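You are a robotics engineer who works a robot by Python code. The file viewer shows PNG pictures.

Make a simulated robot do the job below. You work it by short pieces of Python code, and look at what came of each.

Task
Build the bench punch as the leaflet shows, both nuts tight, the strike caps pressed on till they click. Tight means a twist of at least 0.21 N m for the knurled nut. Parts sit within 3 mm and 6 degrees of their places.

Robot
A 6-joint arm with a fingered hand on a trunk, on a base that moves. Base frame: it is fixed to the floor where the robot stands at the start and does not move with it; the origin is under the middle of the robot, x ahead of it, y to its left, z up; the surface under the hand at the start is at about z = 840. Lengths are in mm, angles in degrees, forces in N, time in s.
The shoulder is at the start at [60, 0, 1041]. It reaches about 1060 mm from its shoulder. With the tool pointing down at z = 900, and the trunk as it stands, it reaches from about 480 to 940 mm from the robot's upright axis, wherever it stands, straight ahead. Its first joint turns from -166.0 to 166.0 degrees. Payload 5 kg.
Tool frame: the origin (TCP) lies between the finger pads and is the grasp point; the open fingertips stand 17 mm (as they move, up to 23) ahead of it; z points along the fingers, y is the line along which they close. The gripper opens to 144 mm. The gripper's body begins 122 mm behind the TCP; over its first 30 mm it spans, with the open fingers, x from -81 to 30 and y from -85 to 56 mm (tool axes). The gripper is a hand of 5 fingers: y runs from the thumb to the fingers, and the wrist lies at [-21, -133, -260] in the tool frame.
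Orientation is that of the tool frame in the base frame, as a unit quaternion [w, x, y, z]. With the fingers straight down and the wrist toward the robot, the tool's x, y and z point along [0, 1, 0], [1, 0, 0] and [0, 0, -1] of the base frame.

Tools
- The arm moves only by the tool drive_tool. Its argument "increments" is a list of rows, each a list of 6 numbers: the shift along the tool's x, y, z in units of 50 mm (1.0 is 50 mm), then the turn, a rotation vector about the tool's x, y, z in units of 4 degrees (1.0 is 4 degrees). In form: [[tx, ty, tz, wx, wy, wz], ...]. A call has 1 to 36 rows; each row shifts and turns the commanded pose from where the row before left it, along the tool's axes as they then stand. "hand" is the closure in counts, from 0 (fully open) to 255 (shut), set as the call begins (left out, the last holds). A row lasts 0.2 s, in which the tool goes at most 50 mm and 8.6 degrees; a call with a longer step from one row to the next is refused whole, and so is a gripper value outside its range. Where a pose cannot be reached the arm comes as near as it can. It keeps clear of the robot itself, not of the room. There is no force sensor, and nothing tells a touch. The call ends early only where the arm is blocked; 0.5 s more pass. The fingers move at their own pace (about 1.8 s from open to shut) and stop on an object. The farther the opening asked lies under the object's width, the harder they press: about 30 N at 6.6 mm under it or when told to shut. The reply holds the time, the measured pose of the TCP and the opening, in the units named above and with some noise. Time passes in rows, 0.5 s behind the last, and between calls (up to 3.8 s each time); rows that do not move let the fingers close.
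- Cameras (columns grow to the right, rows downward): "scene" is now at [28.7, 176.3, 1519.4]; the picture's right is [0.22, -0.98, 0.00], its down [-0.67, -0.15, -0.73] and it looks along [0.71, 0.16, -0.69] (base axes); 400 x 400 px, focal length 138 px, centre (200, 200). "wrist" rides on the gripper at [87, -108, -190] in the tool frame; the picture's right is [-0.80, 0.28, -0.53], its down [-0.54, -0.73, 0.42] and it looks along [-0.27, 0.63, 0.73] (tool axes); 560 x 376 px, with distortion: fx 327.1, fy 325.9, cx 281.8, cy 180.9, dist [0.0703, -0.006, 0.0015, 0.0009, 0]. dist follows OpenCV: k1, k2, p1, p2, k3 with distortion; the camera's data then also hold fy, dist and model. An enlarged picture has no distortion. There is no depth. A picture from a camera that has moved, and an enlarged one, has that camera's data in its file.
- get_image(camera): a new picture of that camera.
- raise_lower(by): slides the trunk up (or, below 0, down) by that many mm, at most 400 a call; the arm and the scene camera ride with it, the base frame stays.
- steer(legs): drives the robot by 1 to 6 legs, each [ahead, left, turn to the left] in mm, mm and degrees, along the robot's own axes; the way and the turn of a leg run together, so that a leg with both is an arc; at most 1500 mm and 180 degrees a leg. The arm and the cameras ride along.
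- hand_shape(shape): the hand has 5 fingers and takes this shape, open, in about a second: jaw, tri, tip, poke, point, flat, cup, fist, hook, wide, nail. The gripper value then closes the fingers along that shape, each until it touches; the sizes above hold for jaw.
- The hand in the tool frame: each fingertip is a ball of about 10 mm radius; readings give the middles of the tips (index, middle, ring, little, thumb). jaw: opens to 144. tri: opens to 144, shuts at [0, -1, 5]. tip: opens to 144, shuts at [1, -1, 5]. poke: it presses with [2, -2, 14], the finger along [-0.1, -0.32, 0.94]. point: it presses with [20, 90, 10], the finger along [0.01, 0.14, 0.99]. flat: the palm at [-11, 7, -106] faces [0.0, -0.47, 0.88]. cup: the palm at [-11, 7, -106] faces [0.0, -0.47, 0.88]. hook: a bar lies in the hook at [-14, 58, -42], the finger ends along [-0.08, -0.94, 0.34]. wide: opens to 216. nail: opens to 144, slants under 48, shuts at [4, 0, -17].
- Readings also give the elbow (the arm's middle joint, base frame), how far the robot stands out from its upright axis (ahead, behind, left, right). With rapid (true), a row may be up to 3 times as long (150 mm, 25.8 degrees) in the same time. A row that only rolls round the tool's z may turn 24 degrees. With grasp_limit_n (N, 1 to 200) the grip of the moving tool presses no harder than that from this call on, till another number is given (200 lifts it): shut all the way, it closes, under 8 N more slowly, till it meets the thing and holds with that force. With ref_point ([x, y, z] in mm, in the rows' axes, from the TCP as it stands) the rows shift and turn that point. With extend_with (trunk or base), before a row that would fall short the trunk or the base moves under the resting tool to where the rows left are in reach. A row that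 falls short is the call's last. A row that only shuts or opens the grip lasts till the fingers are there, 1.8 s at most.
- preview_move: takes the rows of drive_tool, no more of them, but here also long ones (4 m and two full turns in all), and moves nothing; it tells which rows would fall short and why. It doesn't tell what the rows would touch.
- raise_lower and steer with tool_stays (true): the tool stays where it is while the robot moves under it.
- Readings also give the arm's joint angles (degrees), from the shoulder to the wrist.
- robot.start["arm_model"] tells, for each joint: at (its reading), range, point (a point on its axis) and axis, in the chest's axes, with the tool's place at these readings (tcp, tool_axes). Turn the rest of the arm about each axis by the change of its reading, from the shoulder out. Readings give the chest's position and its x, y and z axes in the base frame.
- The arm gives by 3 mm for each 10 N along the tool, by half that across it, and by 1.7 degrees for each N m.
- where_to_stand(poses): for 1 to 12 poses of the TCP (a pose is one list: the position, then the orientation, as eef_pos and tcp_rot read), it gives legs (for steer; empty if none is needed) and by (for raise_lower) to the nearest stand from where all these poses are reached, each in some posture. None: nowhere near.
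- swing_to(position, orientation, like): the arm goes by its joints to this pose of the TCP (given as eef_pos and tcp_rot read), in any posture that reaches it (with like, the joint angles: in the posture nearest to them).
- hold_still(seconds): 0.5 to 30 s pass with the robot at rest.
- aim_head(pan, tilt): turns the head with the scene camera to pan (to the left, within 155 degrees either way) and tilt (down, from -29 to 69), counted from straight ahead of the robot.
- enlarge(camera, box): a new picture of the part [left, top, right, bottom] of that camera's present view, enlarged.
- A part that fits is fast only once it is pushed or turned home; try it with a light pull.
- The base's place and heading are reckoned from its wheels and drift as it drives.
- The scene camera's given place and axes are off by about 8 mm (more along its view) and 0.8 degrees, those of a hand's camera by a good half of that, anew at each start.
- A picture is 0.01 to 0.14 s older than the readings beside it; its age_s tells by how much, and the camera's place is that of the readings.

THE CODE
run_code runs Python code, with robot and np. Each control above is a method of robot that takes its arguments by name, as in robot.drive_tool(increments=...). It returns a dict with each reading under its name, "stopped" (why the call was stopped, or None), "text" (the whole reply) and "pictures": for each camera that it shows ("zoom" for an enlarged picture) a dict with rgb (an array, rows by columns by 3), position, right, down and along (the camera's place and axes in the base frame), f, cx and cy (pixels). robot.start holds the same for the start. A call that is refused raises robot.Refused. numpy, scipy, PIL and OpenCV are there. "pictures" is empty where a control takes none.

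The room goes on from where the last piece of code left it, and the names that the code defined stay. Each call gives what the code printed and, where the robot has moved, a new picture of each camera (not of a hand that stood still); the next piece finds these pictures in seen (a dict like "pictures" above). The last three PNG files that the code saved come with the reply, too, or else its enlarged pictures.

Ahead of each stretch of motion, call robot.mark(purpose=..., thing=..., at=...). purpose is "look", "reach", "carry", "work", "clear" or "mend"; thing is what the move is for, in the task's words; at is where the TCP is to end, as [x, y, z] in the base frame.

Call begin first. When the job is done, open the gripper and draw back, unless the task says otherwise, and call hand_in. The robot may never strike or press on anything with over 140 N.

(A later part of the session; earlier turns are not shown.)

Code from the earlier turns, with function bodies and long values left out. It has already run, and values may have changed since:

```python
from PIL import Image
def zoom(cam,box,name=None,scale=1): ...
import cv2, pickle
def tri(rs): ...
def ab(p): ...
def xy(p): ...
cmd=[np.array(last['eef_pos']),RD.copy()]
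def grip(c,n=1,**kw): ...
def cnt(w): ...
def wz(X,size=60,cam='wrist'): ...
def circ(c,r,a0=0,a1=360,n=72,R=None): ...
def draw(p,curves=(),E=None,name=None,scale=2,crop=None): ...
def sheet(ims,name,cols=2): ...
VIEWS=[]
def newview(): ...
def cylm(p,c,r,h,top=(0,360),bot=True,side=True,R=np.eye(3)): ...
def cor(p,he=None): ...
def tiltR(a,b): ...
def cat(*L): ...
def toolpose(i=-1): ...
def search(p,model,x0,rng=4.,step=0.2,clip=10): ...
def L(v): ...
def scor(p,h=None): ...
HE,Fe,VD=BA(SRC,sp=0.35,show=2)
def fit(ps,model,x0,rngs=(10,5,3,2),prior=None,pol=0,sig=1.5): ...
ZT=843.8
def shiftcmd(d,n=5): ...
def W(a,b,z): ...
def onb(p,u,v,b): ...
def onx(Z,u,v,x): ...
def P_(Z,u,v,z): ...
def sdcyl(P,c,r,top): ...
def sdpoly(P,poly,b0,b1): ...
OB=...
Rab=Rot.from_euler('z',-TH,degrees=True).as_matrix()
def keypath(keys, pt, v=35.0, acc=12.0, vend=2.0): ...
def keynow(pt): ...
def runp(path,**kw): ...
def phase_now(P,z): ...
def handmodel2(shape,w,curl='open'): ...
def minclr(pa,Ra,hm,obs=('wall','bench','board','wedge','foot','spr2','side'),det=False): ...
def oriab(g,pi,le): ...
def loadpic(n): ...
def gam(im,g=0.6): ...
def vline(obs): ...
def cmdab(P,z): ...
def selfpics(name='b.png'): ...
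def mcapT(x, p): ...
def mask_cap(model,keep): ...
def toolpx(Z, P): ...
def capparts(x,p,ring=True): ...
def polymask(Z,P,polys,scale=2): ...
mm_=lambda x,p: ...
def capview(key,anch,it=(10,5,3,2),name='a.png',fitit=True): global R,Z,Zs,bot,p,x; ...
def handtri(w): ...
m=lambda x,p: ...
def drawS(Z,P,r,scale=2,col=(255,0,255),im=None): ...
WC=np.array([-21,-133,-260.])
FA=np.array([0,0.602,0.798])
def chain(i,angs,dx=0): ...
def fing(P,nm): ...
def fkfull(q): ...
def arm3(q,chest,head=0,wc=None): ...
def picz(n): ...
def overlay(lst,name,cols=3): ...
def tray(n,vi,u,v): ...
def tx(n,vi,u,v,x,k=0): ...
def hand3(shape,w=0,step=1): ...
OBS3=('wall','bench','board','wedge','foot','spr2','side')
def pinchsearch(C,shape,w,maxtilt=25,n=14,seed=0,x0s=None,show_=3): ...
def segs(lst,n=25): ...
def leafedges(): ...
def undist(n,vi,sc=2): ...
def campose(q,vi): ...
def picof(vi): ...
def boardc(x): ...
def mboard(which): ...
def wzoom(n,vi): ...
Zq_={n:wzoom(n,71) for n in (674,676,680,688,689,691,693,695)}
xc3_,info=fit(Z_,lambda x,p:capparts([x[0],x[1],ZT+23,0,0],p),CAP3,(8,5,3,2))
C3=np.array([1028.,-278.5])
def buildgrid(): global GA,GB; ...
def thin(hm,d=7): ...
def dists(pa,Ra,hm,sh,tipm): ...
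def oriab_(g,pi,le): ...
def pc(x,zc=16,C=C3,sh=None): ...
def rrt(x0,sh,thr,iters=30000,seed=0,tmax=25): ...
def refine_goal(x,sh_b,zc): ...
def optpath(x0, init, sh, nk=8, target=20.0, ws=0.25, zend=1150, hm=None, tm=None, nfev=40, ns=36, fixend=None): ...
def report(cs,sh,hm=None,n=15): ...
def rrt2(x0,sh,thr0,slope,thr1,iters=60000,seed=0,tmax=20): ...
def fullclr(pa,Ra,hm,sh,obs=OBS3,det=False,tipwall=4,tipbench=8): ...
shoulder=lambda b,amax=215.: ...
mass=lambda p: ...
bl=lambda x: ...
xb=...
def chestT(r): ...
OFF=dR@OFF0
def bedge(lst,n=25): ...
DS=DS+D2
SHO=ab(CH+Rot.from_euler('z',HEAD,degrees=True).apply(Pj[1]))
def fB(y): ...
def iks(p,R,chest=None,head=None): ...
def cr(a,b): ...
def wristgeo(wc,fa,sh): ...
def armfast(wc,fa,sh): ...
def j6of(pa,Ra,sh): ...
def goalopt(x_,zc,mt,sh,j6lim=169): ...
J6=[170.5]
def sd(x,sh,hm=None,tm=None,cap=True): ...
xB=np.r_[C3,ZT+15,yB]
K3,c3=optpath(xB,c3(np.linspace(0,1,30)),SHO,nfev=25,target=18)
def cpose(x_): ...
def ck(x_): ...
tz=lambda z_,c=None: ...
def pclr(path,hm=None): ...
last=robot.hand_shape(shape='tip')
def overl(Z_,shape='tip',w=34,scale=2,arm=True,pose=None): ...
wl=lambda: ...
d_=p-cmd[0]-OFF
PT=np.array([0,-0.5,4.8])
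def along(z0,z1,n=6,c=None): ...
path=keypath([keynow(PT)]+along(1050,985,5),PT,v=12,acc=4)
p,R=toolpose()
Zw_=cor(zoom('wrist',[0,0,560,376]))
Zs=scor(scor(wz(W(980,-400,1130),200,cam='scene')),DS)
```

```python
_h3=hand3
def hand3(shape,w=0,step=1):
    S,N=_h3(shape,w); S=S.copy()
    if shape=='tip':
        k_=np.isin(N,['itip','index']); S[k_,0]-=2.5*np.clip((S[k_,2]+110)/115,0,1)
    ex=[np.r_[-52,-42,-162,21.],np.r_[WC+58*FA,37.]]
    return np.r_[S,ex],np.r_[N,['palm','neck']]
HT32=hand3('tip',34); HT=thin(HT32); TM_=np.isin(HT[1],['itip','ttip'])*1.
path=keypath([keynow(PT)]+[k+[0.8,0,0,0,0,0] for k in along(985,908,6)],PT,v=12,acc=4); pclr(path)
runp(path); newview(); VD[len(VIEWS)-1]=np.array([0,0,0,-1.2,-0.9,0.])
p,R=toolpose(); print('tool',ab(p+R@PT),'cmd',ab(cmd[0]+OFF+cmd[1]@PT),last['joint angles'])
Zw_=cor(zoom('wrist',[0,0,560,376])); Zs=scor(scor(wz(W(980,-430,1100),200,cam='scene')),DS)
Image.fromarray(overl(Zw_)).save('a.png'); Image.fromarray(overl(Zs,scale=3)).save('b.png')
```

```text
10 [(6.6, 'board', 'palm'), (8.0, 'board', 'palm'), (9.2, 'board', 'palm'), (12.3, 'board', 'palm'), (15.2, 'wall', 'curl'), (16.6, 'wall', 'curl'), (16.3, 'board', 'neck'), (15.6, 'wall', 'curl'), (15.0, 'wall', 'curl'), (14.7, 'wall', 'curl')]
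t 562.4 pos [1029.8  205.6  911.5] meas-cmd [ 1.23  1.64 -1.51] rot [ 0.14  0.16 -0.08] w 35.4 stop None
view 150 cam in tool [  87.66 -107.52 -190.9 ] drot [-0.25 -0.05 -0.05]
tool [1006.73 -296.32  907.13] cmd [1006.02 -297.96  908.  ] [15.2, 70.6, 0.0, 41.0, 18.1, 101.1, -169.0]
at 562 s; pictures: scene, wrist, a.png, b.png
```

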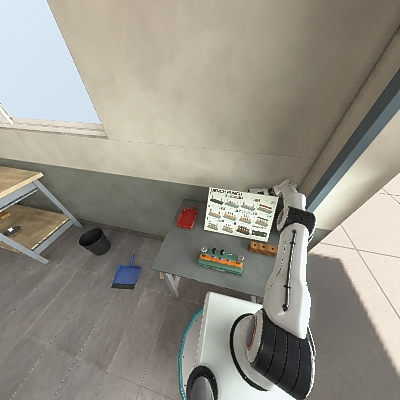

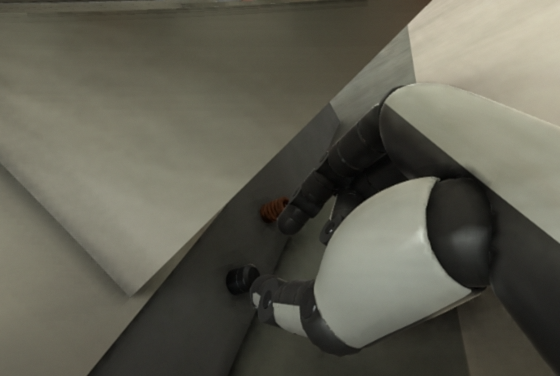

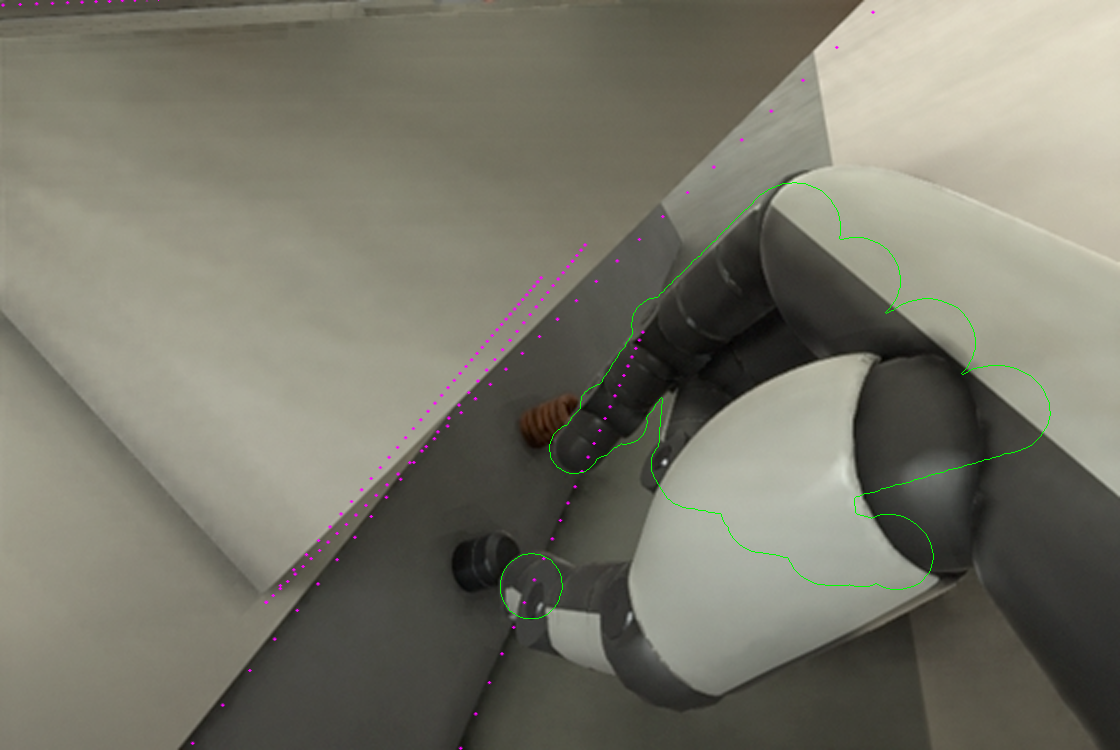

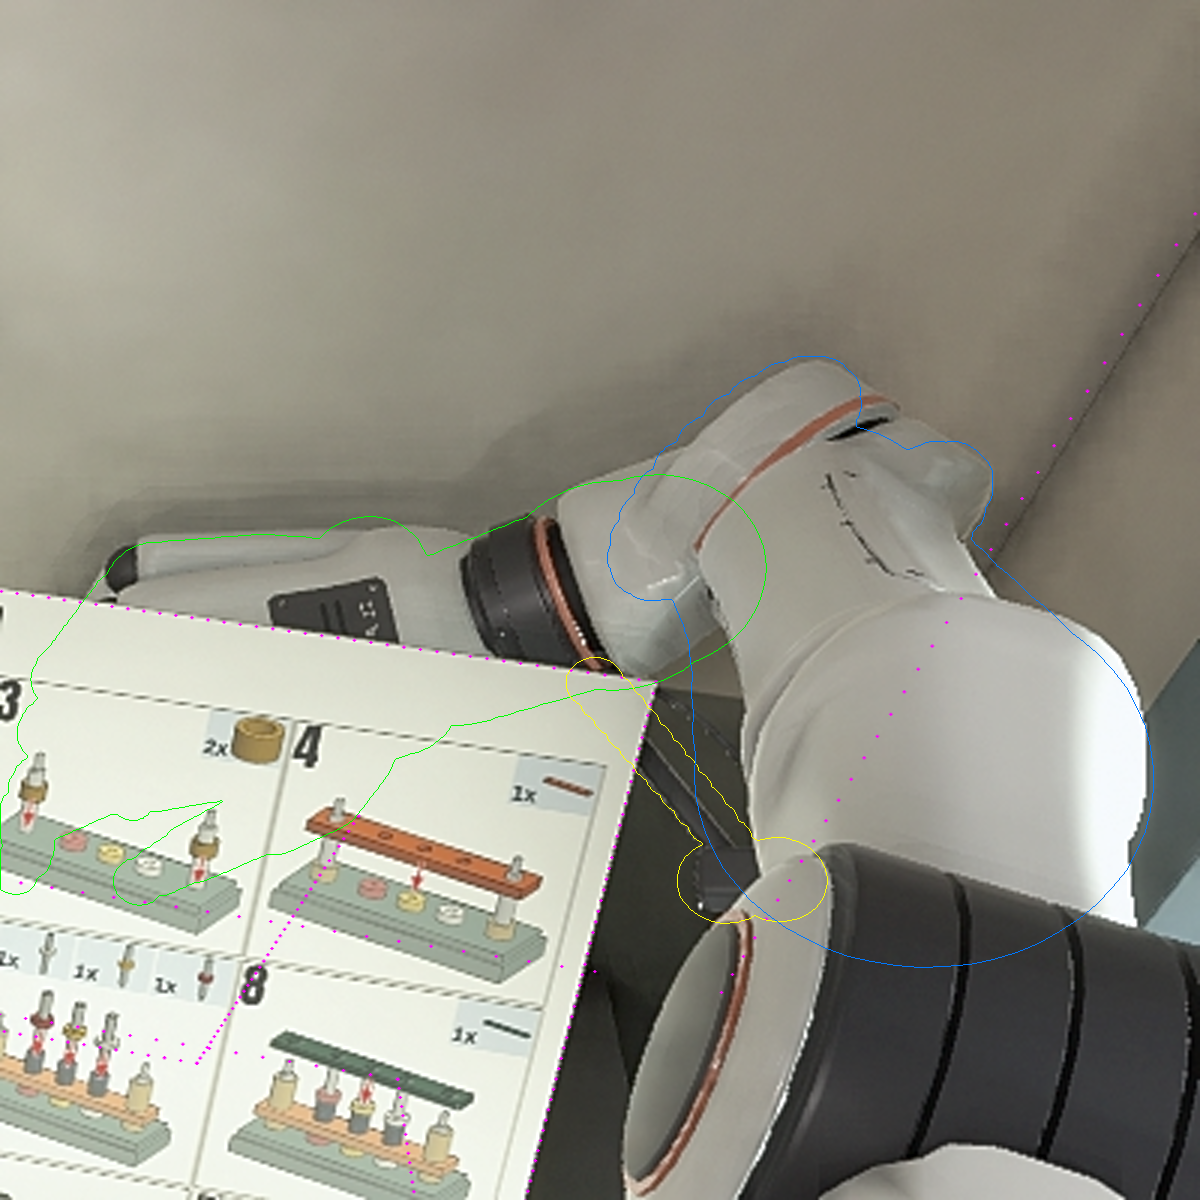

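```python
Zk1=wz(W(1028,-278.5,855),45); Zk2=wz(W(968,-356,847),70); Zk3=wz(W(1062,-330,844),70)
def stretch(im): 
    im=im.astype(float); lo,hi=np.percentile(im,0.5),np.percentile(im,99.5); return (255*np.clip((im-lo)/(hi-lo),0,1)**0.7).astype(np.uint8)
Zk1['rgb']=stretch(Zk1['rgb'])
x0=[*xy(C3),ZT+23,0,0]
sheet([draw(Zk1,[capparts(x0,Zk1)],scale=2),gam(draw(Zk2,wl(),scale=2)),stretch(draw(Zk3,wl(),scale=2))],'a.png',2)
```

```text
at 562 s; pictures: none, as the robot has not moved
```

View /workdir/runs/start0/a.png

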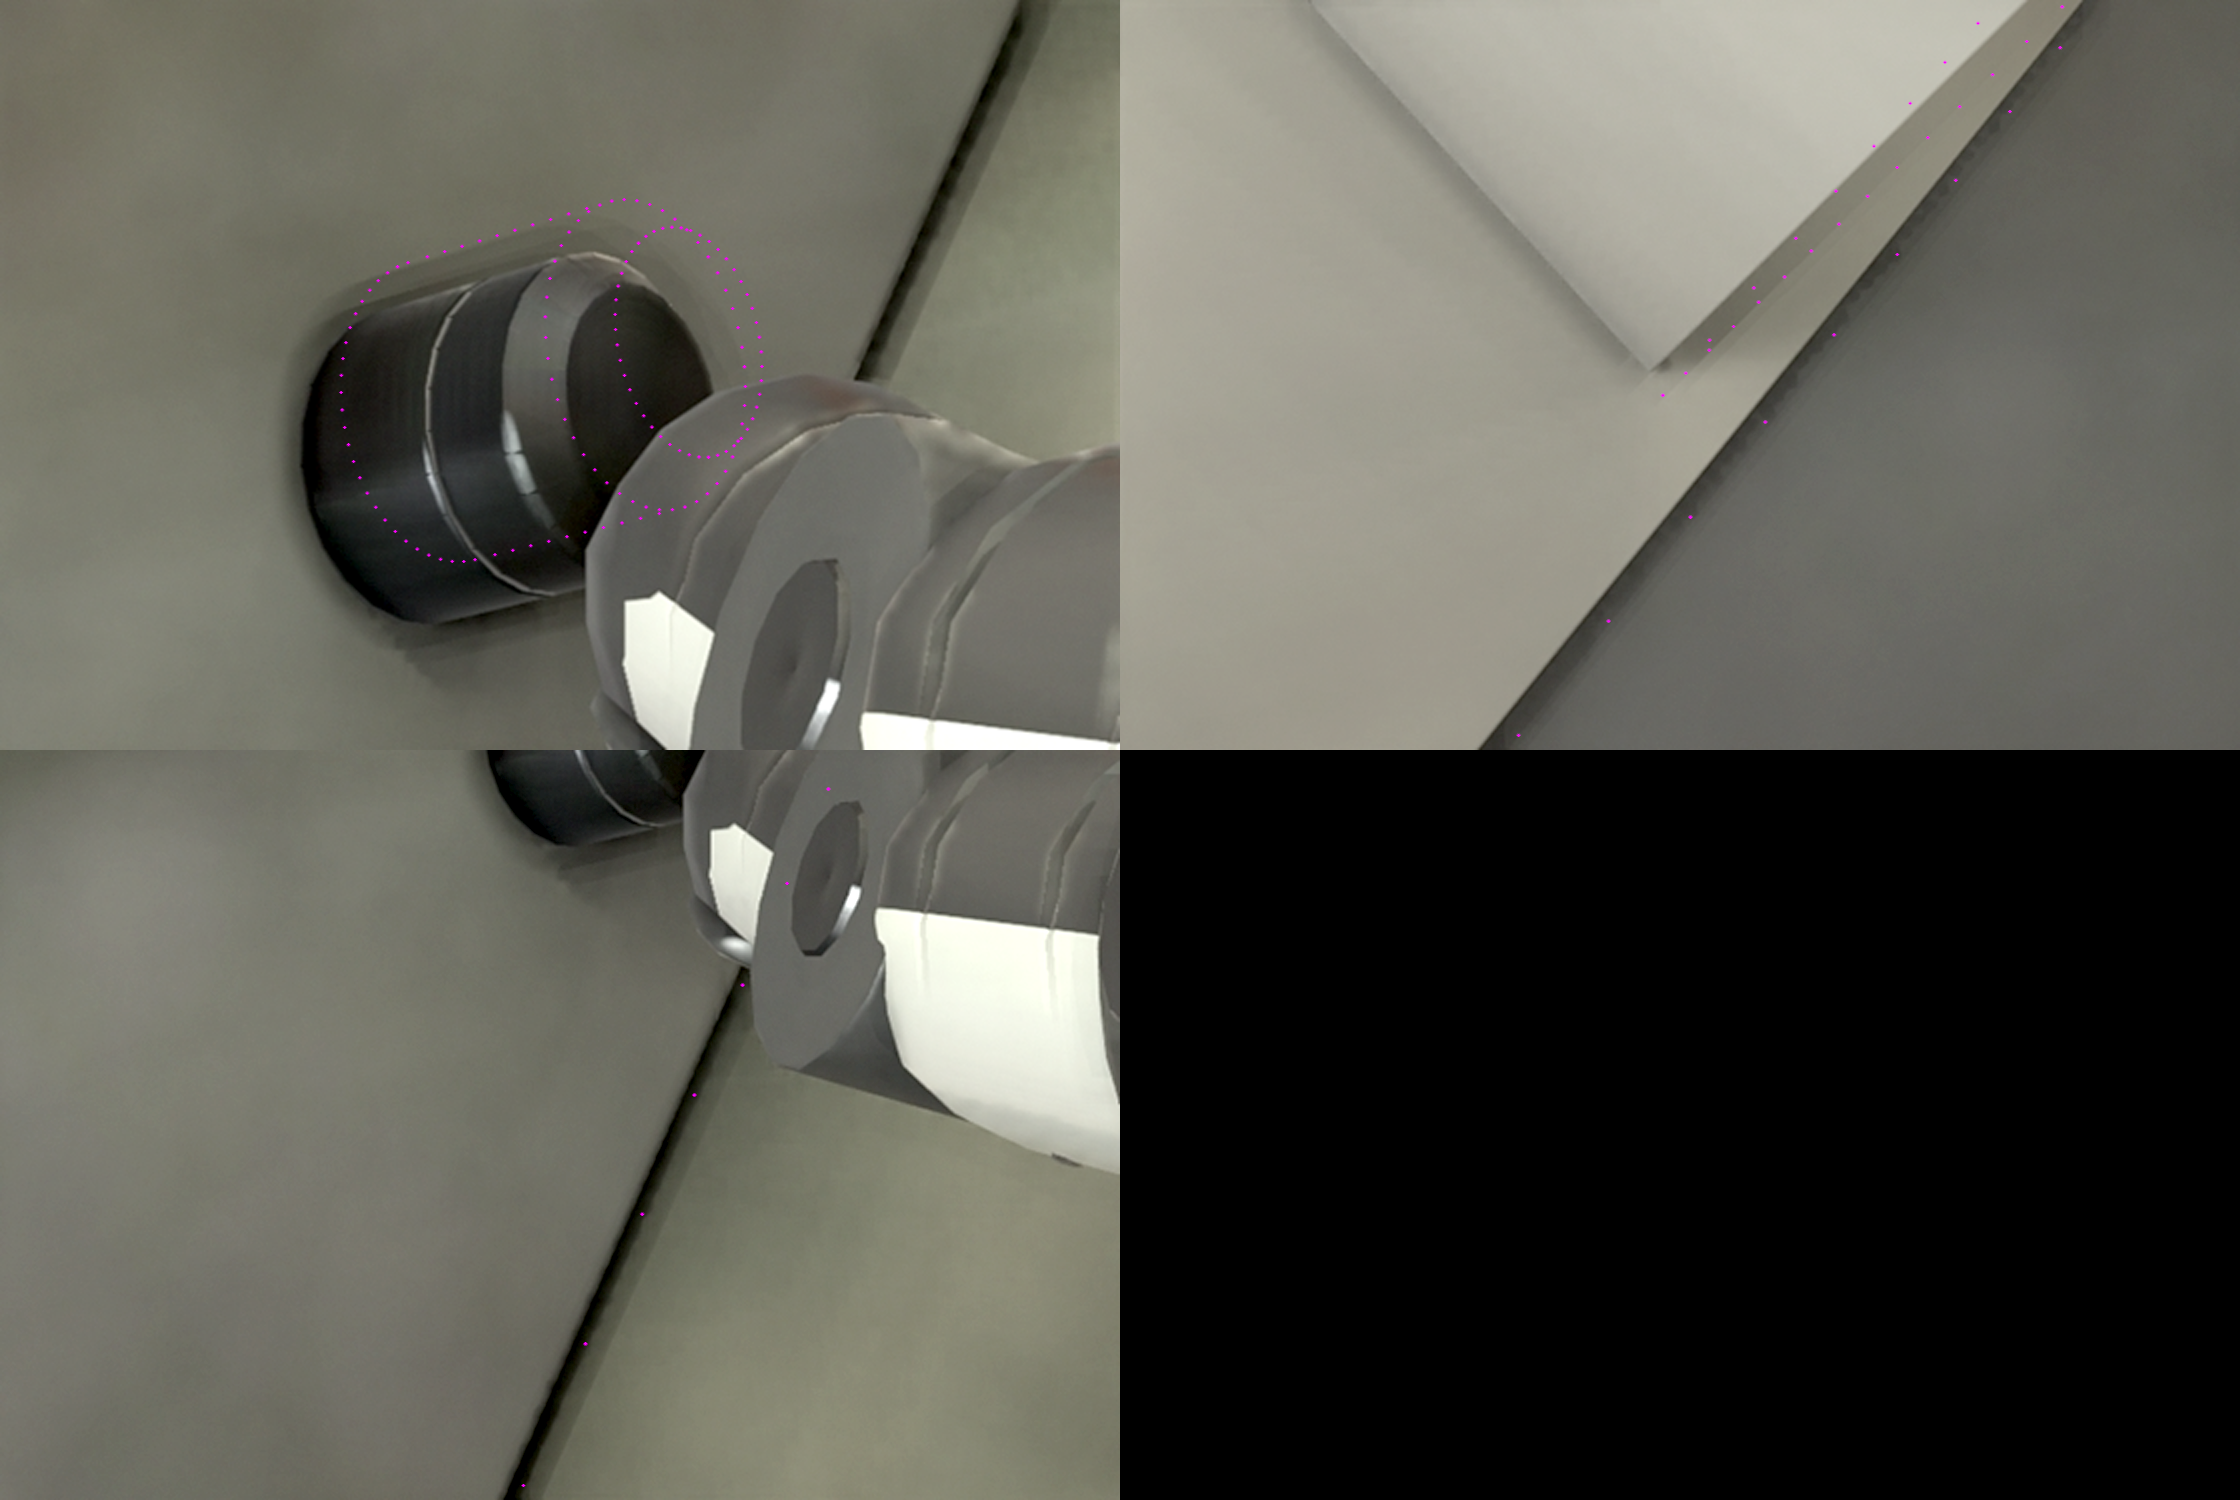

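```python
TH2=[(586,550),(620,470),(670,420),(720,388),(810,374),(1120,450),(1120,750),(590,750)]
x0=np.array([*xy((1027,-284.5)),ZT+23,0,0]); kp=polymask(Zk1,capparts(x0,Zk1)[0],[TH2]); Zk1.pop('_f',None)
mk=lambda x,p:tuple(v[kp] for v in capparts([x[0],x[1],x[2],0,0],p))
xs=search(Zk1,mk,x0[:3],4,0.15)
for pz in (0.05,5):
    x,info=fit(Zk1,mk,xs,(8,5,3,2),prior=[9,9,pz]); print(pz,ab(x),info['inl'],info['n'],info['med'])
xk=fit(Zk1,mk,xs,(8,5,3,2),prior=[9,9,0.05])[0]
o1,d1=Zk1['position'],xk-[0,0,11]-Zk1['position']; o2=Zq_[676]['position']; d2=np.r_[xc3_,ZT+12]-o2
print('both views',ab(tri([(o1,d1/np.linalg.norm(d1)),(o2,d2/np.linalg.norm(d2))])[0])+[0,0,11])
print('wedge corner',P_(Zk2,1650-1120,371,ZT+3),'foot edge',P_(Zk2,1480-1120,748,ZT+3),P_(Zk2,2082-1120,2,ZT+3),'wedge side',P_(Zk2,1312-1120,2,ZT+3))
print('wall/bench',P_(Zk3,505,745,ZT),P_(Zk3,741,966-750,ZT),P_(Zk1,1018,2,ZT),'far side of dark band',onx(Zk3,528/2,745/2,1063.5) if False else '')
print('wedge back edge',onb(Zw_,815/2,50/2,-356).round(1),onb(Zw_,660/2,204/2,-356).round(1), 'camera',ab(Zk1['position']))
Image.fromarray(draw(Zk1,[mk(xk,Zk1)],scale=2)).save('a.png')
```

```text
0.05 [1027.7  -284.46  866.8 ] 48 104 0.8060930105291597
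5 [1031.14 -279.34  860.67] 61 104 0.7398257288137808
both views [1029.26 -282.48  864.82]
wedge corner [ 965.6 -356.8  846.8] foot edge [ 975.6 -387.2  846.8] [ 976.2 -291.2  846.8] wedge side [ 921.  -356.5  846.8]
wall/bench [1061.2 -342.2  843.8] [1061.5 -284.5  843.8] [1061.3 -194.   843.8] far side of dark band 
wedge back edge [ 909.1 -356.  1039.9] [ 917.8 -356.  1010.9] camera [ 899.47 -461.39 1042.15]
at 562 s; pictures: a.png
```

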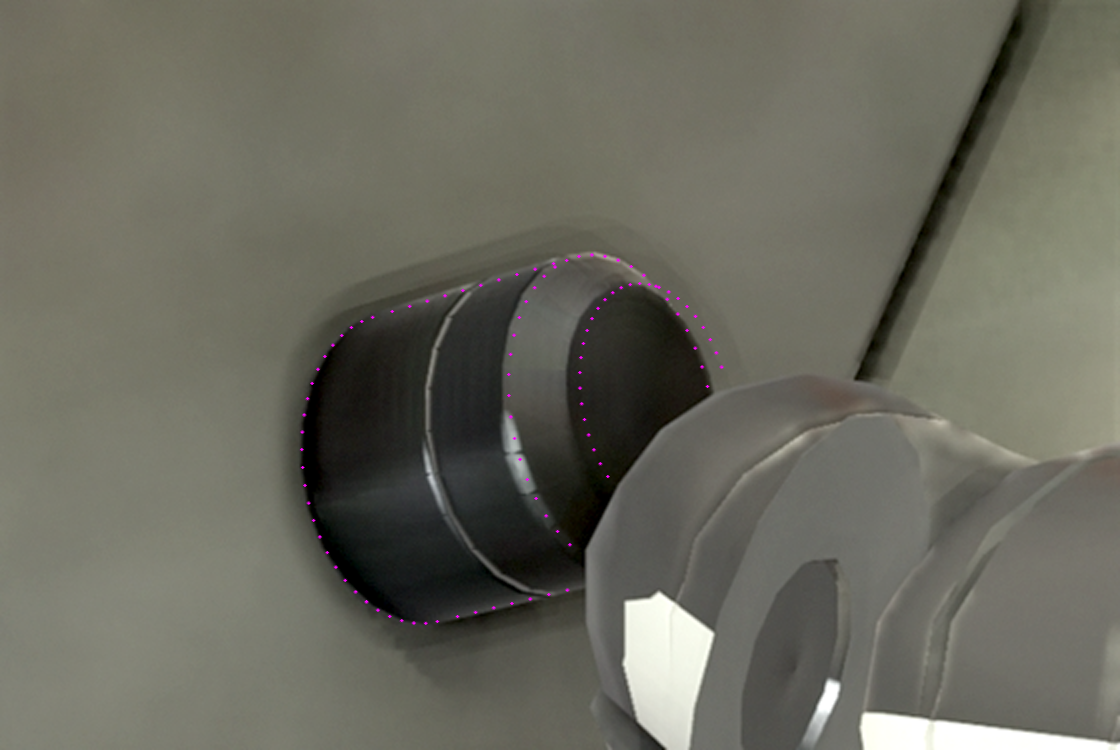

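```python
Zk4=cor(zoom('wrist',[0,0,300,100]))
Image.fromarray(stretch(cv2.resize(Zk4['rgb'],None,fx=2,fy=2,interpolation=cv2.INTER_CUBIC))).save('a.png')
for u,v in ((2,40),(300,18),(600,2)):
    X_=onb(Zw_,u/2,v/2,-356.5); print(X_.round(1),'behind front face by',round(((X_[0]-782.5)-(X_[2]-846.2)*np.tan(np.radians(29.86)))*np.cos(np.radians(29.86)),1))
C3=np.array([1028.6,-283.3])
OB['wedge']=lambda P:sdpoly(P,[(789,843),(967.8,843),(906,1053)],-98.5,-356.5)
OB['wall']=lambda P:1062.4-P[:,0]
buildgrid()
def pc(x,zc=16,C=None,sh=None):
    Ra=oriab_(*x[:3]); d,over=dists(np.r_[C3,ZT+zc]-Ra@PT,Ra,HT,SHO if sh is None else sh,TM_); return d.min()-over*.5
for lim in (170.5,171.5,172.3):
    for zc in (13,15): print(lim,zc,end=' '); goalopt([118,-8,21],zc,12,SHO,lim)
Ra=oriab_(*c3(tz(908))[3:]); print(j6of(c3(tz(908))[:3]-Ra@PT,Ra,SHO))
```

```text
[ 829.  -356.5  913.2] behind front face by 7.0
[ 862.6 -356.5  973.5] behind front face by 6.1
[ 888.  -356.5 1017.6] behind front face by 6.2
170.5 13 1 [118.1  -8.2  20.7] 4.2 tilt -7.6 j6 -170 [1002. -403. 1127.] {'wall': (3.9, 'wrist'), 'bench': (7.8, 'itip'), 'board': (4.2, 'cam'), 'wedge': (7.1, 'index')}
170.5 15 1 [117.2  -7.2  20.9] 4.3 tilt -6.8 j6 -170 [1002. -407. 1127.] {'wall': (4.0, 'wrist'), 'board': (4.3, 'cam')}
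171.5 13 1 [119.6  -9.1  21. ] 4.9 tilt -8.5 j6 -171 [1002. -401. 1128.] {'wall': (4.6, 'wrist'), 'bench': (7.4, 'itip'), 'board': (4.9, 'cam'), 'wedge': (5.2, 'index')}
171.5 15 1 [118.7  -8.1  21.2] 5.0 tilt -7.6 j6 -171 [1001. -405. 1128.] {'wall': (4.7, 'wrist'), 'board': (4.9, 'cam'), 'wedge': (6.6, 'index')}
172.3 13 1 [119.8  -9.2  21. ] 5.0 tilt -8.6 j6 -172 [1001. -401. 1128.] {'wall': (4.7, 'wrist'), 'bench': (7.4, 'itip'), 'board': (5.0, 'cam'), 'wedge': (5.0, 'index')}
172.3 15 1 [119.6  -8.7  21.4] 5.4 tilt -8.1 j6 -172 [1001. -403. 1129.] {'wall': (5.1, 'wrist'), 'board': (5.4, 'cam'), 'wedge': (5.4, 'index')}
-169.28374979465346
at 562 s; pictures: a.png
```

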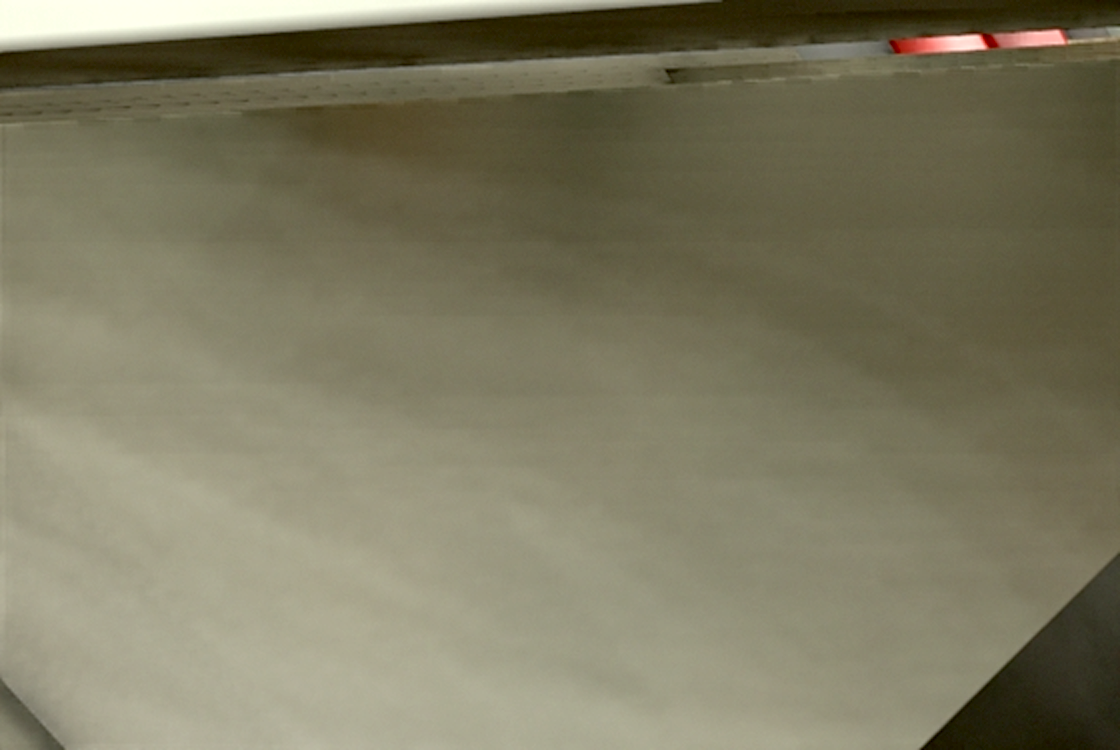

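```python
J6[0]=171.8
def _sd(x,sh,hm=None,tm=None,cap=True):
    hm=HT if hm is None else hm; tm=TM_ if tm is None else tm
    Ra=oriab_(*x[3:]); pa=x[:3]-Ra@PT; d,over=dists(pa,Ra,hm,sh,tm)
    if cap and x[2]<930:
        S=hm[0]; dc=sdcyl(pa+S[:,:3]@Ra.T,C3,10.6,ZT+21)-S[:,3]+1.5; d[:len(S)]=np.minimum(d[:len(S)],dc)
    return d-over*.5
xB=np.r_[C3,ZT+14,119,-8.4,21.2]
p,R=toolpose(); k0=keynow(PT); xnow=np.r_[ab(p+R@PT),k0[3:]]; print(xnow)
init=c3(np.linspace(0,tz(907),20)); init[:,1]-=5*np.linspace(1,0,20)
K4,c4=optpath(xB,init,SHO,nk=5,zend=xnow[2],nfev=30,target=14,fixend=xnow,ns=24,ws=0.15)
OB['cap3']=lambda P:sdcyl(P,C3,10.6,ZT+22)
def report2(cs,n=12):
    for t in np.linspace(0,1,n):
        x_=cs(t); Ra=oriab_(*x_[3:]); pa=x_[:3]-Ra@PT; c=fullclr(pa,Ra,HT32,SHO,obs=OBS3+('cap3',),det=True)
        print(x_.round(1),round(j6of(pa,Ra,SHO),1),{k:v for k,v in c.items() if isinstance(v,tuple) and v[0]<11})
report2(c4)
```

```text
[1006.73 -296.32  907.13  102.2    10.39   18.47]
[1028.6 -283.3  857.8  119.    -8.4   21.2] -171.6 {'wall': (4.6, 'wrist'), 'bench': (8.6, 'itip'), 'board': (4.5, 'arm'), 'wedge': (6.0, 'index'), 'cap3': (6.0, 'ttip')}
[1026.2 -287.3  860.1  117.6   -7.4   20.8] -171.1 {'wall': (5.7, 'wrist'), 'board': (4.7, 'cam'), 'wedge': (6.4, 'index'), 'cap3': (5.6, 'itip')}
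[1023.5 -291.4  862.8  116.3   -6.3   20.4] -170.7 {'wall': (6.6, 'wrist'), 'board': (5.8, 'arm'), 'wedge': (6.7, 'index'), 'cap3': (4.1, 'itip')}
[1020.3 -295.5  866.2  114.9   -4.9   20. ] -170.5 {'wall': (7.2, 'wrist'), 'board': (6.1, 'cam'), 'wedge': (7.1, 'index'), 'cap3': (3.7, 'itip')}
[1017.2 -299.3  870.4  113.4   -3.3   19.5] -170.2 {'wall': (7.7, 'wrist'), 'board': (7.6, 'cam'), 'wedge': (7.9, 'index'), 'cap3': (4.7, 'itip')}
[1014.9 -302.   874.8  111.8   -1.7   19.1] -169.8 {'wall': (8.8, 'wrist'), 'board': (9.0, 'arm'), 'wedge': (9.4, 'index'), 'cap3': (7.3, 'itip')}
[1013.5 -303.3  879.6  110.    -0.2   18.9] -169.2 {'wall': (10.2, 'wrist'), 'board': (10.0, 'arm'), 'cap3': (10.9, 'itip')}
[1012.1 -303.2  884.6  108.3    1.7   18.8] -169.0 {'board': (10.8, 'arm')}
[1010.4 -302.1  889.9  106.7    4.    18.9] -169.2 {}
[1008.8 -300.4  895.4  105.2    6.3   18.8] -169.3 {}
[1007.7 -298.4  901.2  103.7    8.4   18.7] -169.2 {}
[1006.7 -296.3  907.1  102.2   10.4   18.5] -169.0 {}
at 562 s; pictures: none, as the robot has not moved
```

```python
d_=p-cmd[0]-OFF; shiftcmd(0.8*d_,1)
path=keypath([keynow(PT)]+[ck(c4(t)) for t in (.85,.7,.55,.42,.33)],PT,v=12,acc=4); pclr(path)
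runp(path)
def look3(fitit=True):
    global Zk1,xk,p,R,Zw_,Zs
    newview(); VD[len(VIEWS)-1]=np.array([0,0,0,-1.2,-0.9,0.])
    p,R=toolpose(); print('tool',ab(p+R@PT),'cmd',ab(cmd[0]+OFF+cmd[1]@PT),last['joint angles'],last['fingertips'][0],last['fingertips'][4])
    Zk1=wz(W(*C3,855),45); Zk1['rgb']=stretch(Zk1['rgb'])
    Zw_=cor(zoom('wrist',[0,0,560,376])); Zs=scor(scor(wz(W(980,-400,1100),200,cam='scene')),DS)
    Image.fromarray(draw(Zk1,[capparts([*xy(C3),ZT+22,0,0],Zk1)],scale=2)).save('a.png')
    sheet([overl(Zw_),overl(Zs,scale=2)],'b.png')
look3()
```

```text
10 [(13.8, 'wall', 'curl'), (13.7, 'wall', 'curl'), (13.3, 'wall', 'curl'), (12.3, 'board', 'arm'), (11.2, 'board', 'arm'), (10.4, 'board', 'arm'), (9.6, 'wall', 'wrist'), (8.4, 'wall', 'wrist'), (7.6, 'board', 'cam'), (6.9, 'board', 'cam')]
t 565.0 pos [1039.5  210.6  874.2] meas-cmd [0.78 0.46 0.49] rot [0.17 0.07 0.02] w 35.4 stop None
view 151 cam in tool [  89.1  -109.46 -190.39] drot [-0.02  0.12  0.05]
tool [1017.48 -297.99  869.71] cmd [1018.26 -298.    868.78] [11.3, 70.2, 0.0, 42.5, 11.9, 91.6, -170.4] [-0.5, 27.0, 6.5] [-0.6, -29.0, 4.2]
at 565 s; pictures: scene, wrist, a.png
```

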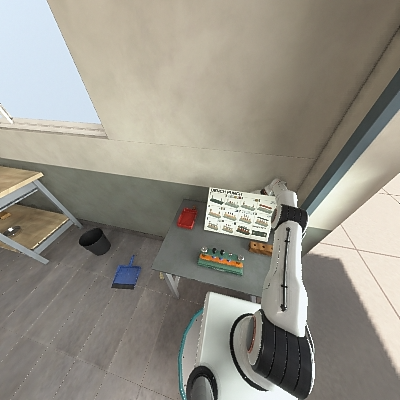

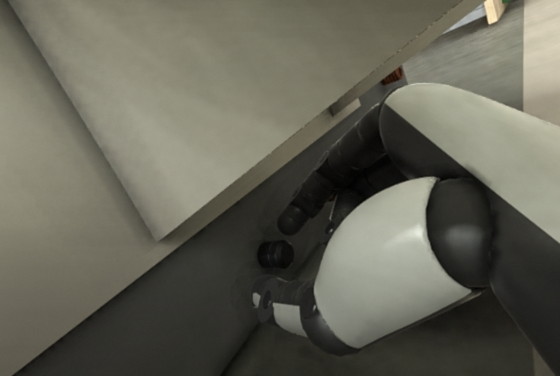

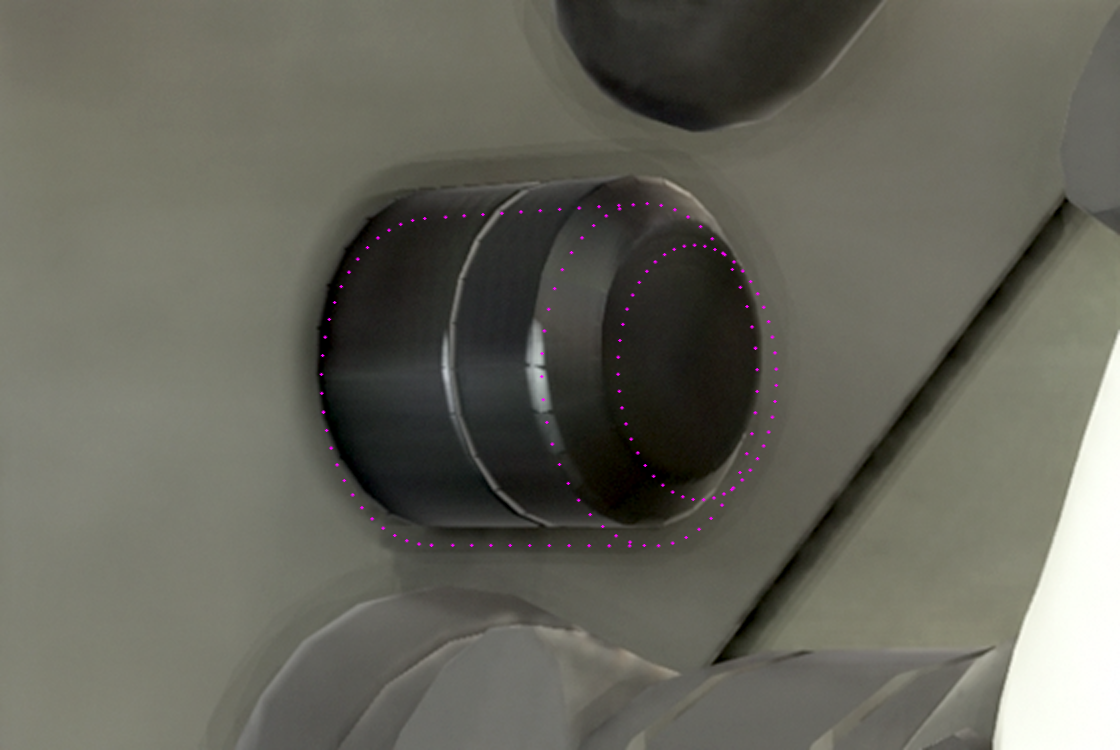

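```python
def capfull(x,p,Rt=np.eye(3)):
    # x: bottom centre (3), r, side height, height, top radius
    B=np.array(x[:3]); d=Rt.T@(p['position']-B); az=np.degrees(np.arctan2(d[1],d[0]))
    return cat(cylm(p,B+Rt[:,2]*x[4],x[3],x[4],R=Rt),circ(B+Rt[:,2]*x[5],x[6],az,az+360,n=48,R=Rt))
x0=search(Zk1,capfull,[*xy(C3),ZT,10.6,18.8,22.2,7.9],3,0.1)
xf,info=fit(Zk1,capfull,x0,(10,6,3,2),prior=[9,9,.05,1,1,1,1]); print(ab(xf[:3]),xf[3:],info['inl'],info['n'])
CD=xf[3:].copy()
Zk2=wz(W(968,-356,847),70)
Image.fromarray(draw(Zk1,[capfull(xf,Zk1)],scale=2)).save('a.png')
print('cap mid in tool',R.T@(xf[:3]+[0,0,14]-p))
print('wall/bench',P_(Zk1,716,658,ZT),P_(Zk1,1060,200,ZT))
Image.fromarray(gam(draw(Zk2,wl(),scale=2))).save('c.png')
```

```text
[1026.75 -283.53  843.8 ] [10.71 18.54 21.79  7.85] 97 144
cap mid in tool [-9.51  9.94 20.21]
wall/bench [1060.5 -272.1  843.8] [1060.1 -215.7  843.8]
at 565 s; pictures: a.png, c.png
```

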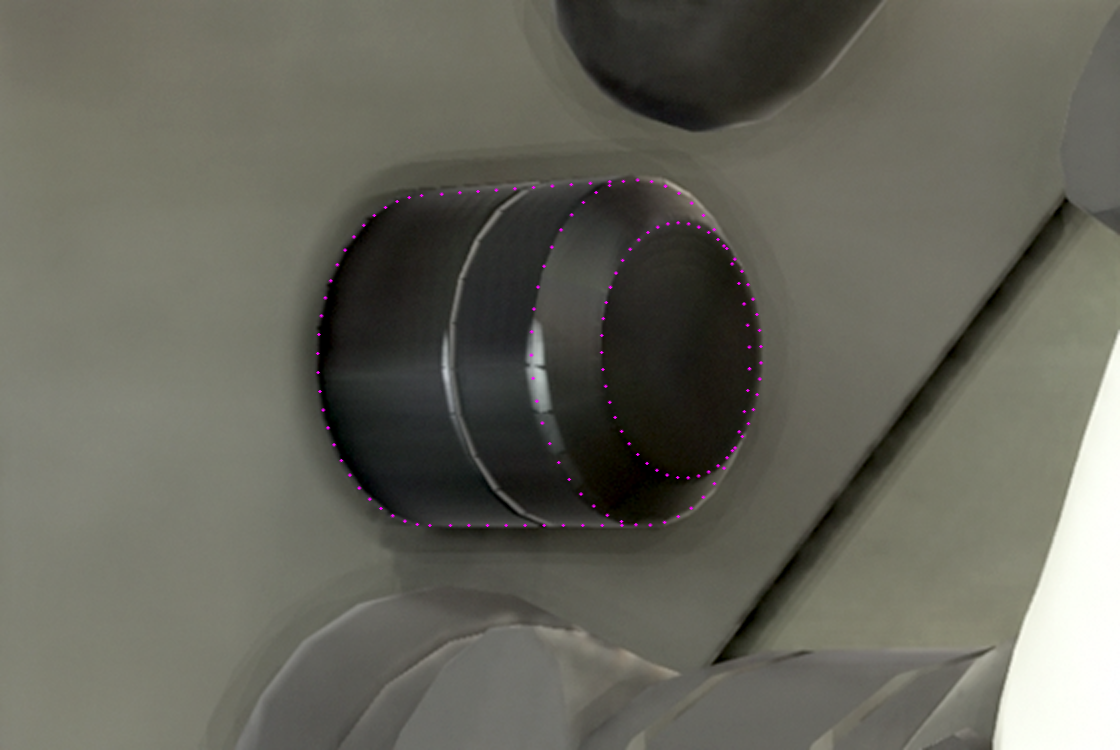

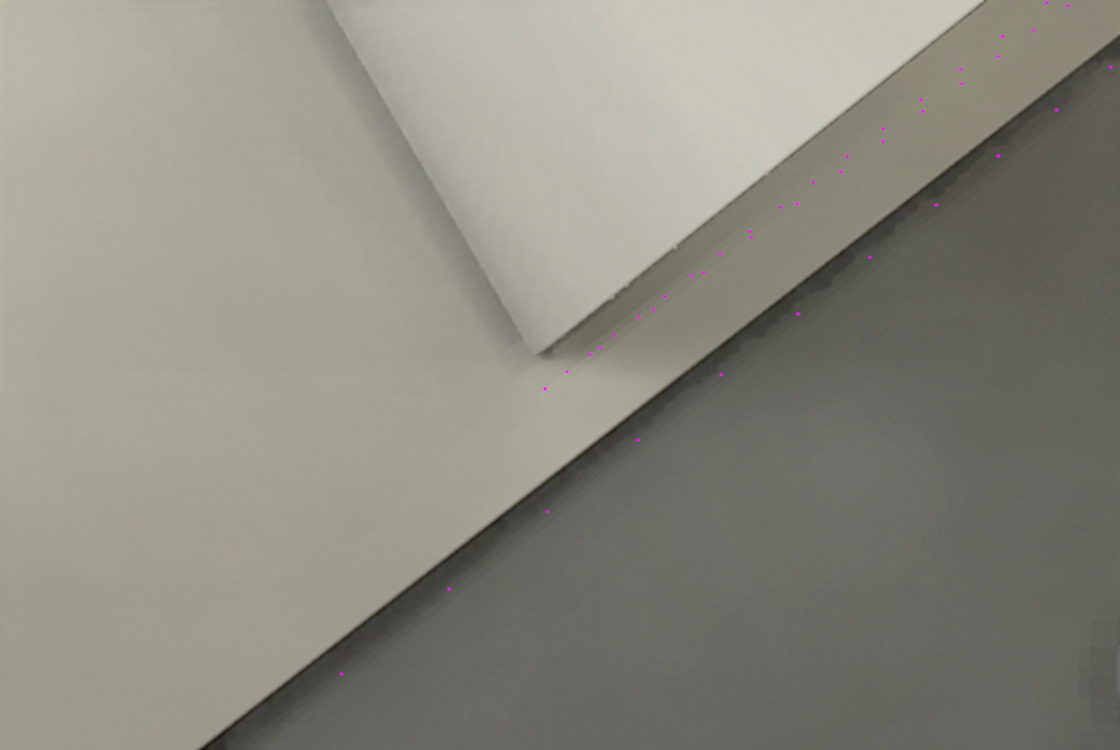

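View /workdir/runs/start0/b.png

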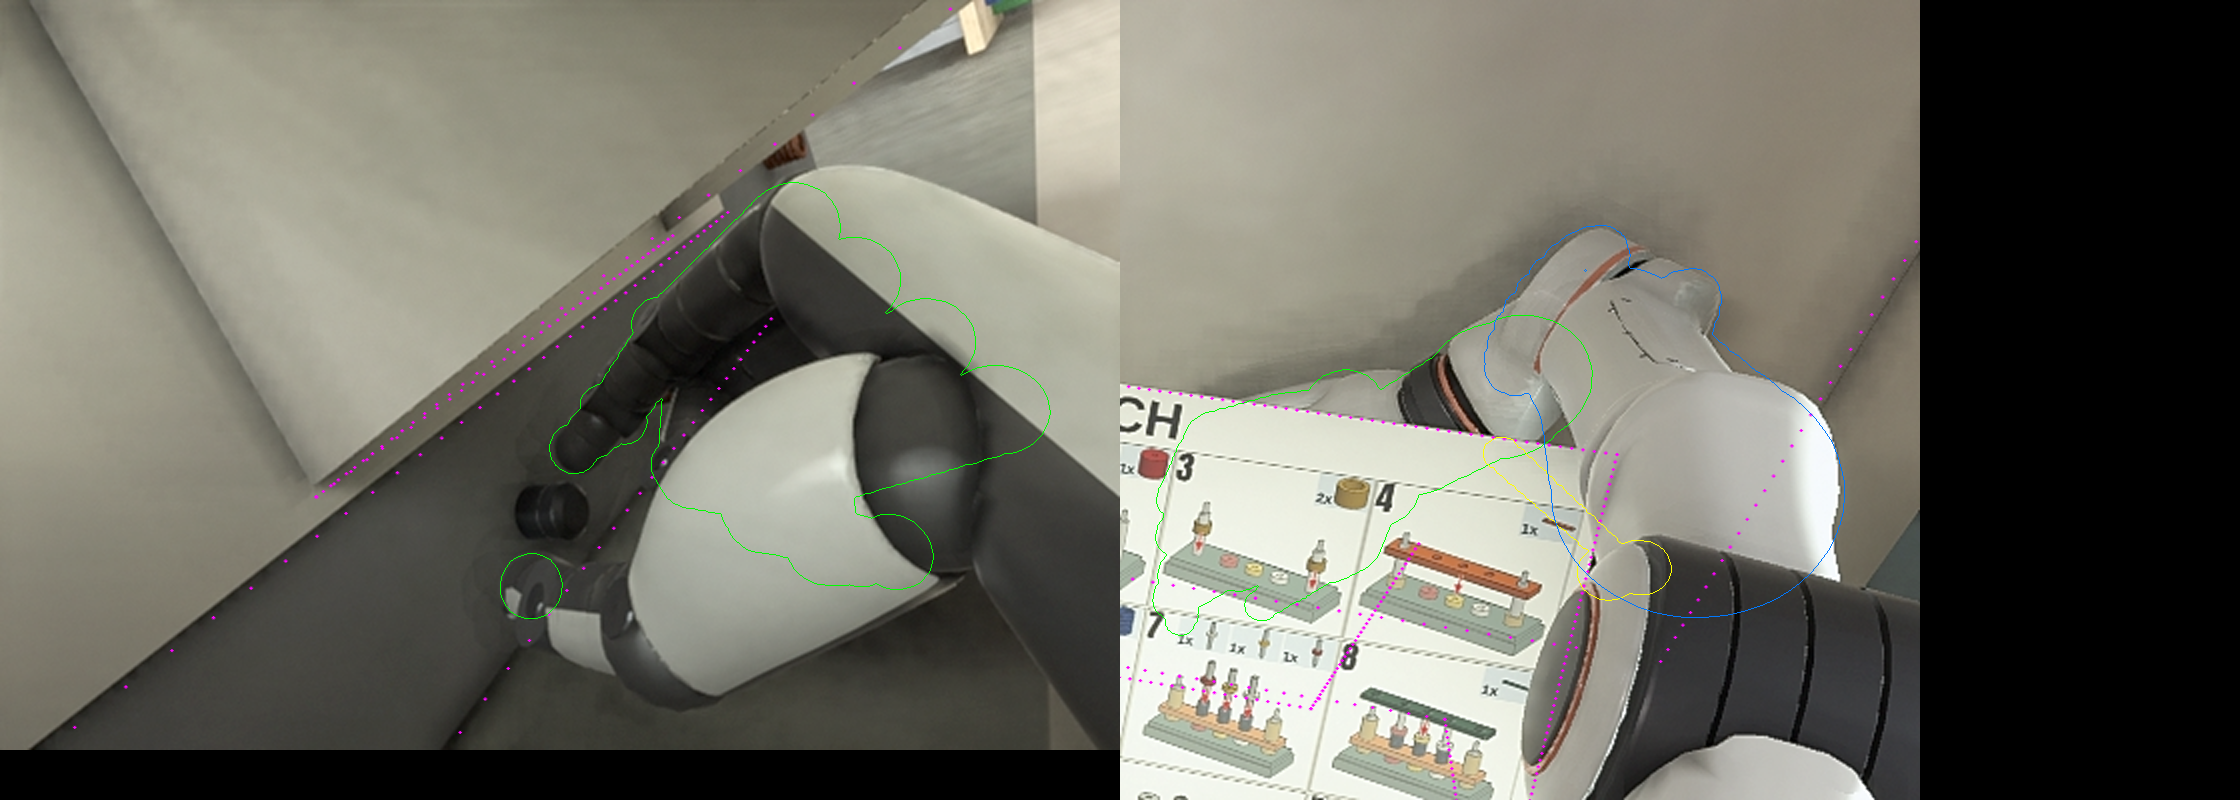

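```python
i=len(VIEWS)-1; VD[i][3:]+=xy((1.85,0.2,0)); p,R=toolpose(); d_=p-cmd[0]-OFF; print(ab(d_)); shiftcmd(d_,1)
path=keypath([keynow(PT)]+[ck(c4(t)) for t in (.22,.11,0)],PT,v=6,acc=3,vend=1.); pclr(path)
runp(path); look3()
x0=search(Zk1,capfull,[*xy(C3),ZT,*CD],3,0.1)
print(ab(x0[:3]))
```

```text
[1.07 0.19 0.94]
7 [(6.5, 'board', 'cam'), (6.1, 'board', 'cam'), (6.0, 'board', 'arm'), (5.1, 'board', 'cam'), (4.6, 'board', 'cam'), (4.7, 'board', 'arm'), (4.5, 'board', 'arm')]
t 566.7 pos [1040.8  227.3  861.7] meas-cmd [ 0.05 -0.64 -0.91] rot [ 0.01 -0.18 -0.08] w 35.4 stop None
view 152 cam in tool [  88.13 -108.55 -190.47] drot [-0.08 -0.04 -0.07]
tool [1027.33 -283.59  857.47] cmd [1028.6 -283.3  857.8] [9.1, 69.5, 0.0, 44.6, 12.0, 86.0, -171.6] [-0.5, 27.0, 6.5] [-0.6, -29.0, 4.2]
[1026.72 -283.22  843.8 ]
at 567 s; pictures: scene, wrist, a.png
```

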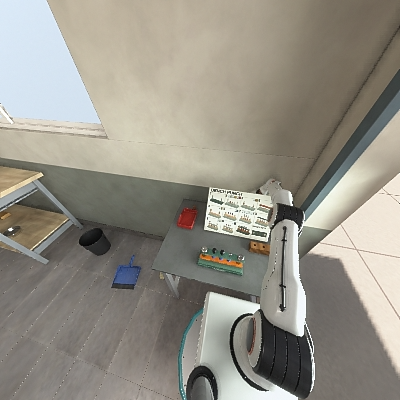

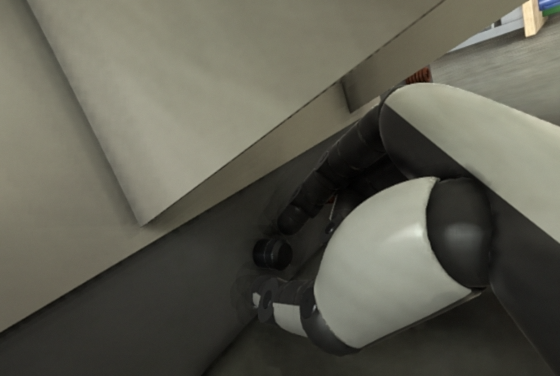

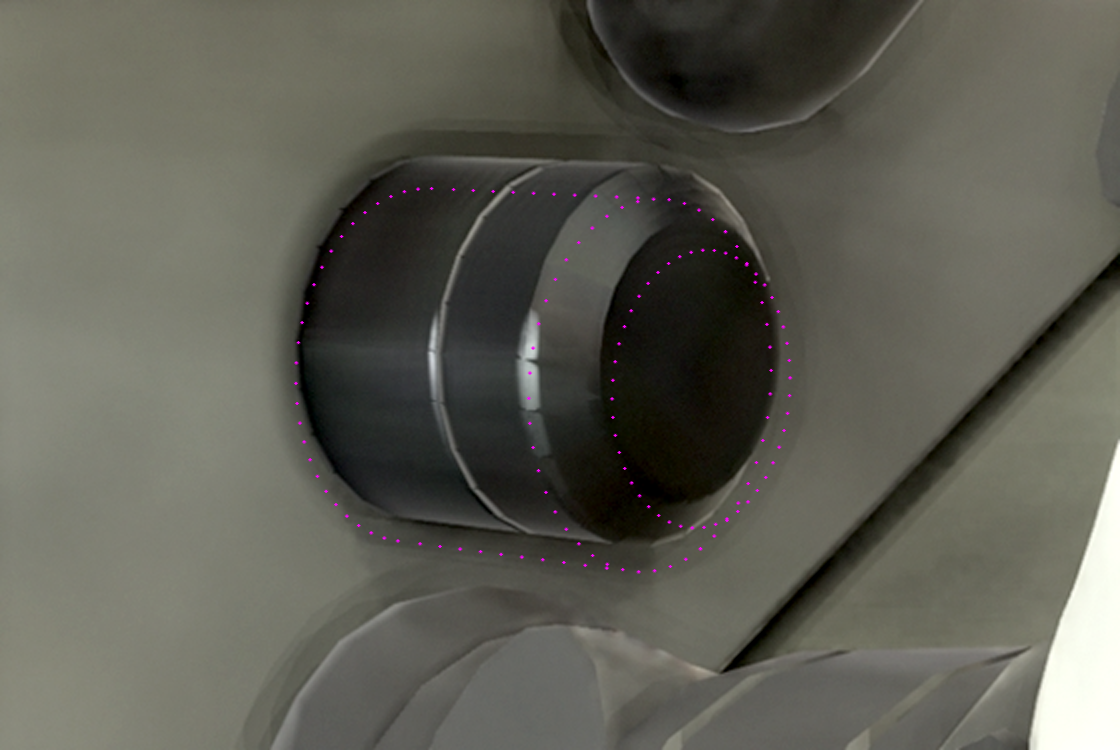

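```python
xf,info=fit(Zk1,capfull,x0,(6,3,2),prior=[9,9,.05,.1,.1,.1,.1]); print('cap mid in tool',R.T@(xf[:3]+[0,0,14]-p),info['inl'])
grip(255,1,grasp_limit_n=9)
look3()
def capmasked(Z_,x0,polys,prior,rg=(10,6,3,2),srch=3):
    mm=lambda x,p:capfull([*x[:3],*CD],p,tiltR(x[3],x[4]))
    kp=polymask(Z_,mm(np.array(x0,float),Z_)[0],polys); m=lambda x,p:tuple(v[kp] for v in mm(x,p))
    x,info=fit(Z_,m,search(Z_,m,x0,srch,0.1),rg,prior=prior); print('cap',ab(x[:3]),x[3:],info['inl'],info['n']); return x,m
```

```text
cap mid in tool [0.15 0.1  4.29] 94
t 568.2 pos [1040.7  227.2  861.6] meas-cmd [-0.05 -0.74 -1.01] rot [ 0.08  0.   -0.21] w 16.6 stop None
view 153 cam in tool [  88.13 -108.45 -190.54] drot [-0.13 -0.17  0.03]
tool [1027.14 -283.63  857.33] cmd [1028.6 -283.3  857.8] [9.1, 69.6, 0.0, 44.6, 12.0, 86.0, -171.6] [0.7, 17.1, 6.1] [-0.6, -20.9, 4.1]
at 568 s; pictures: scene, wrist, a.png
```

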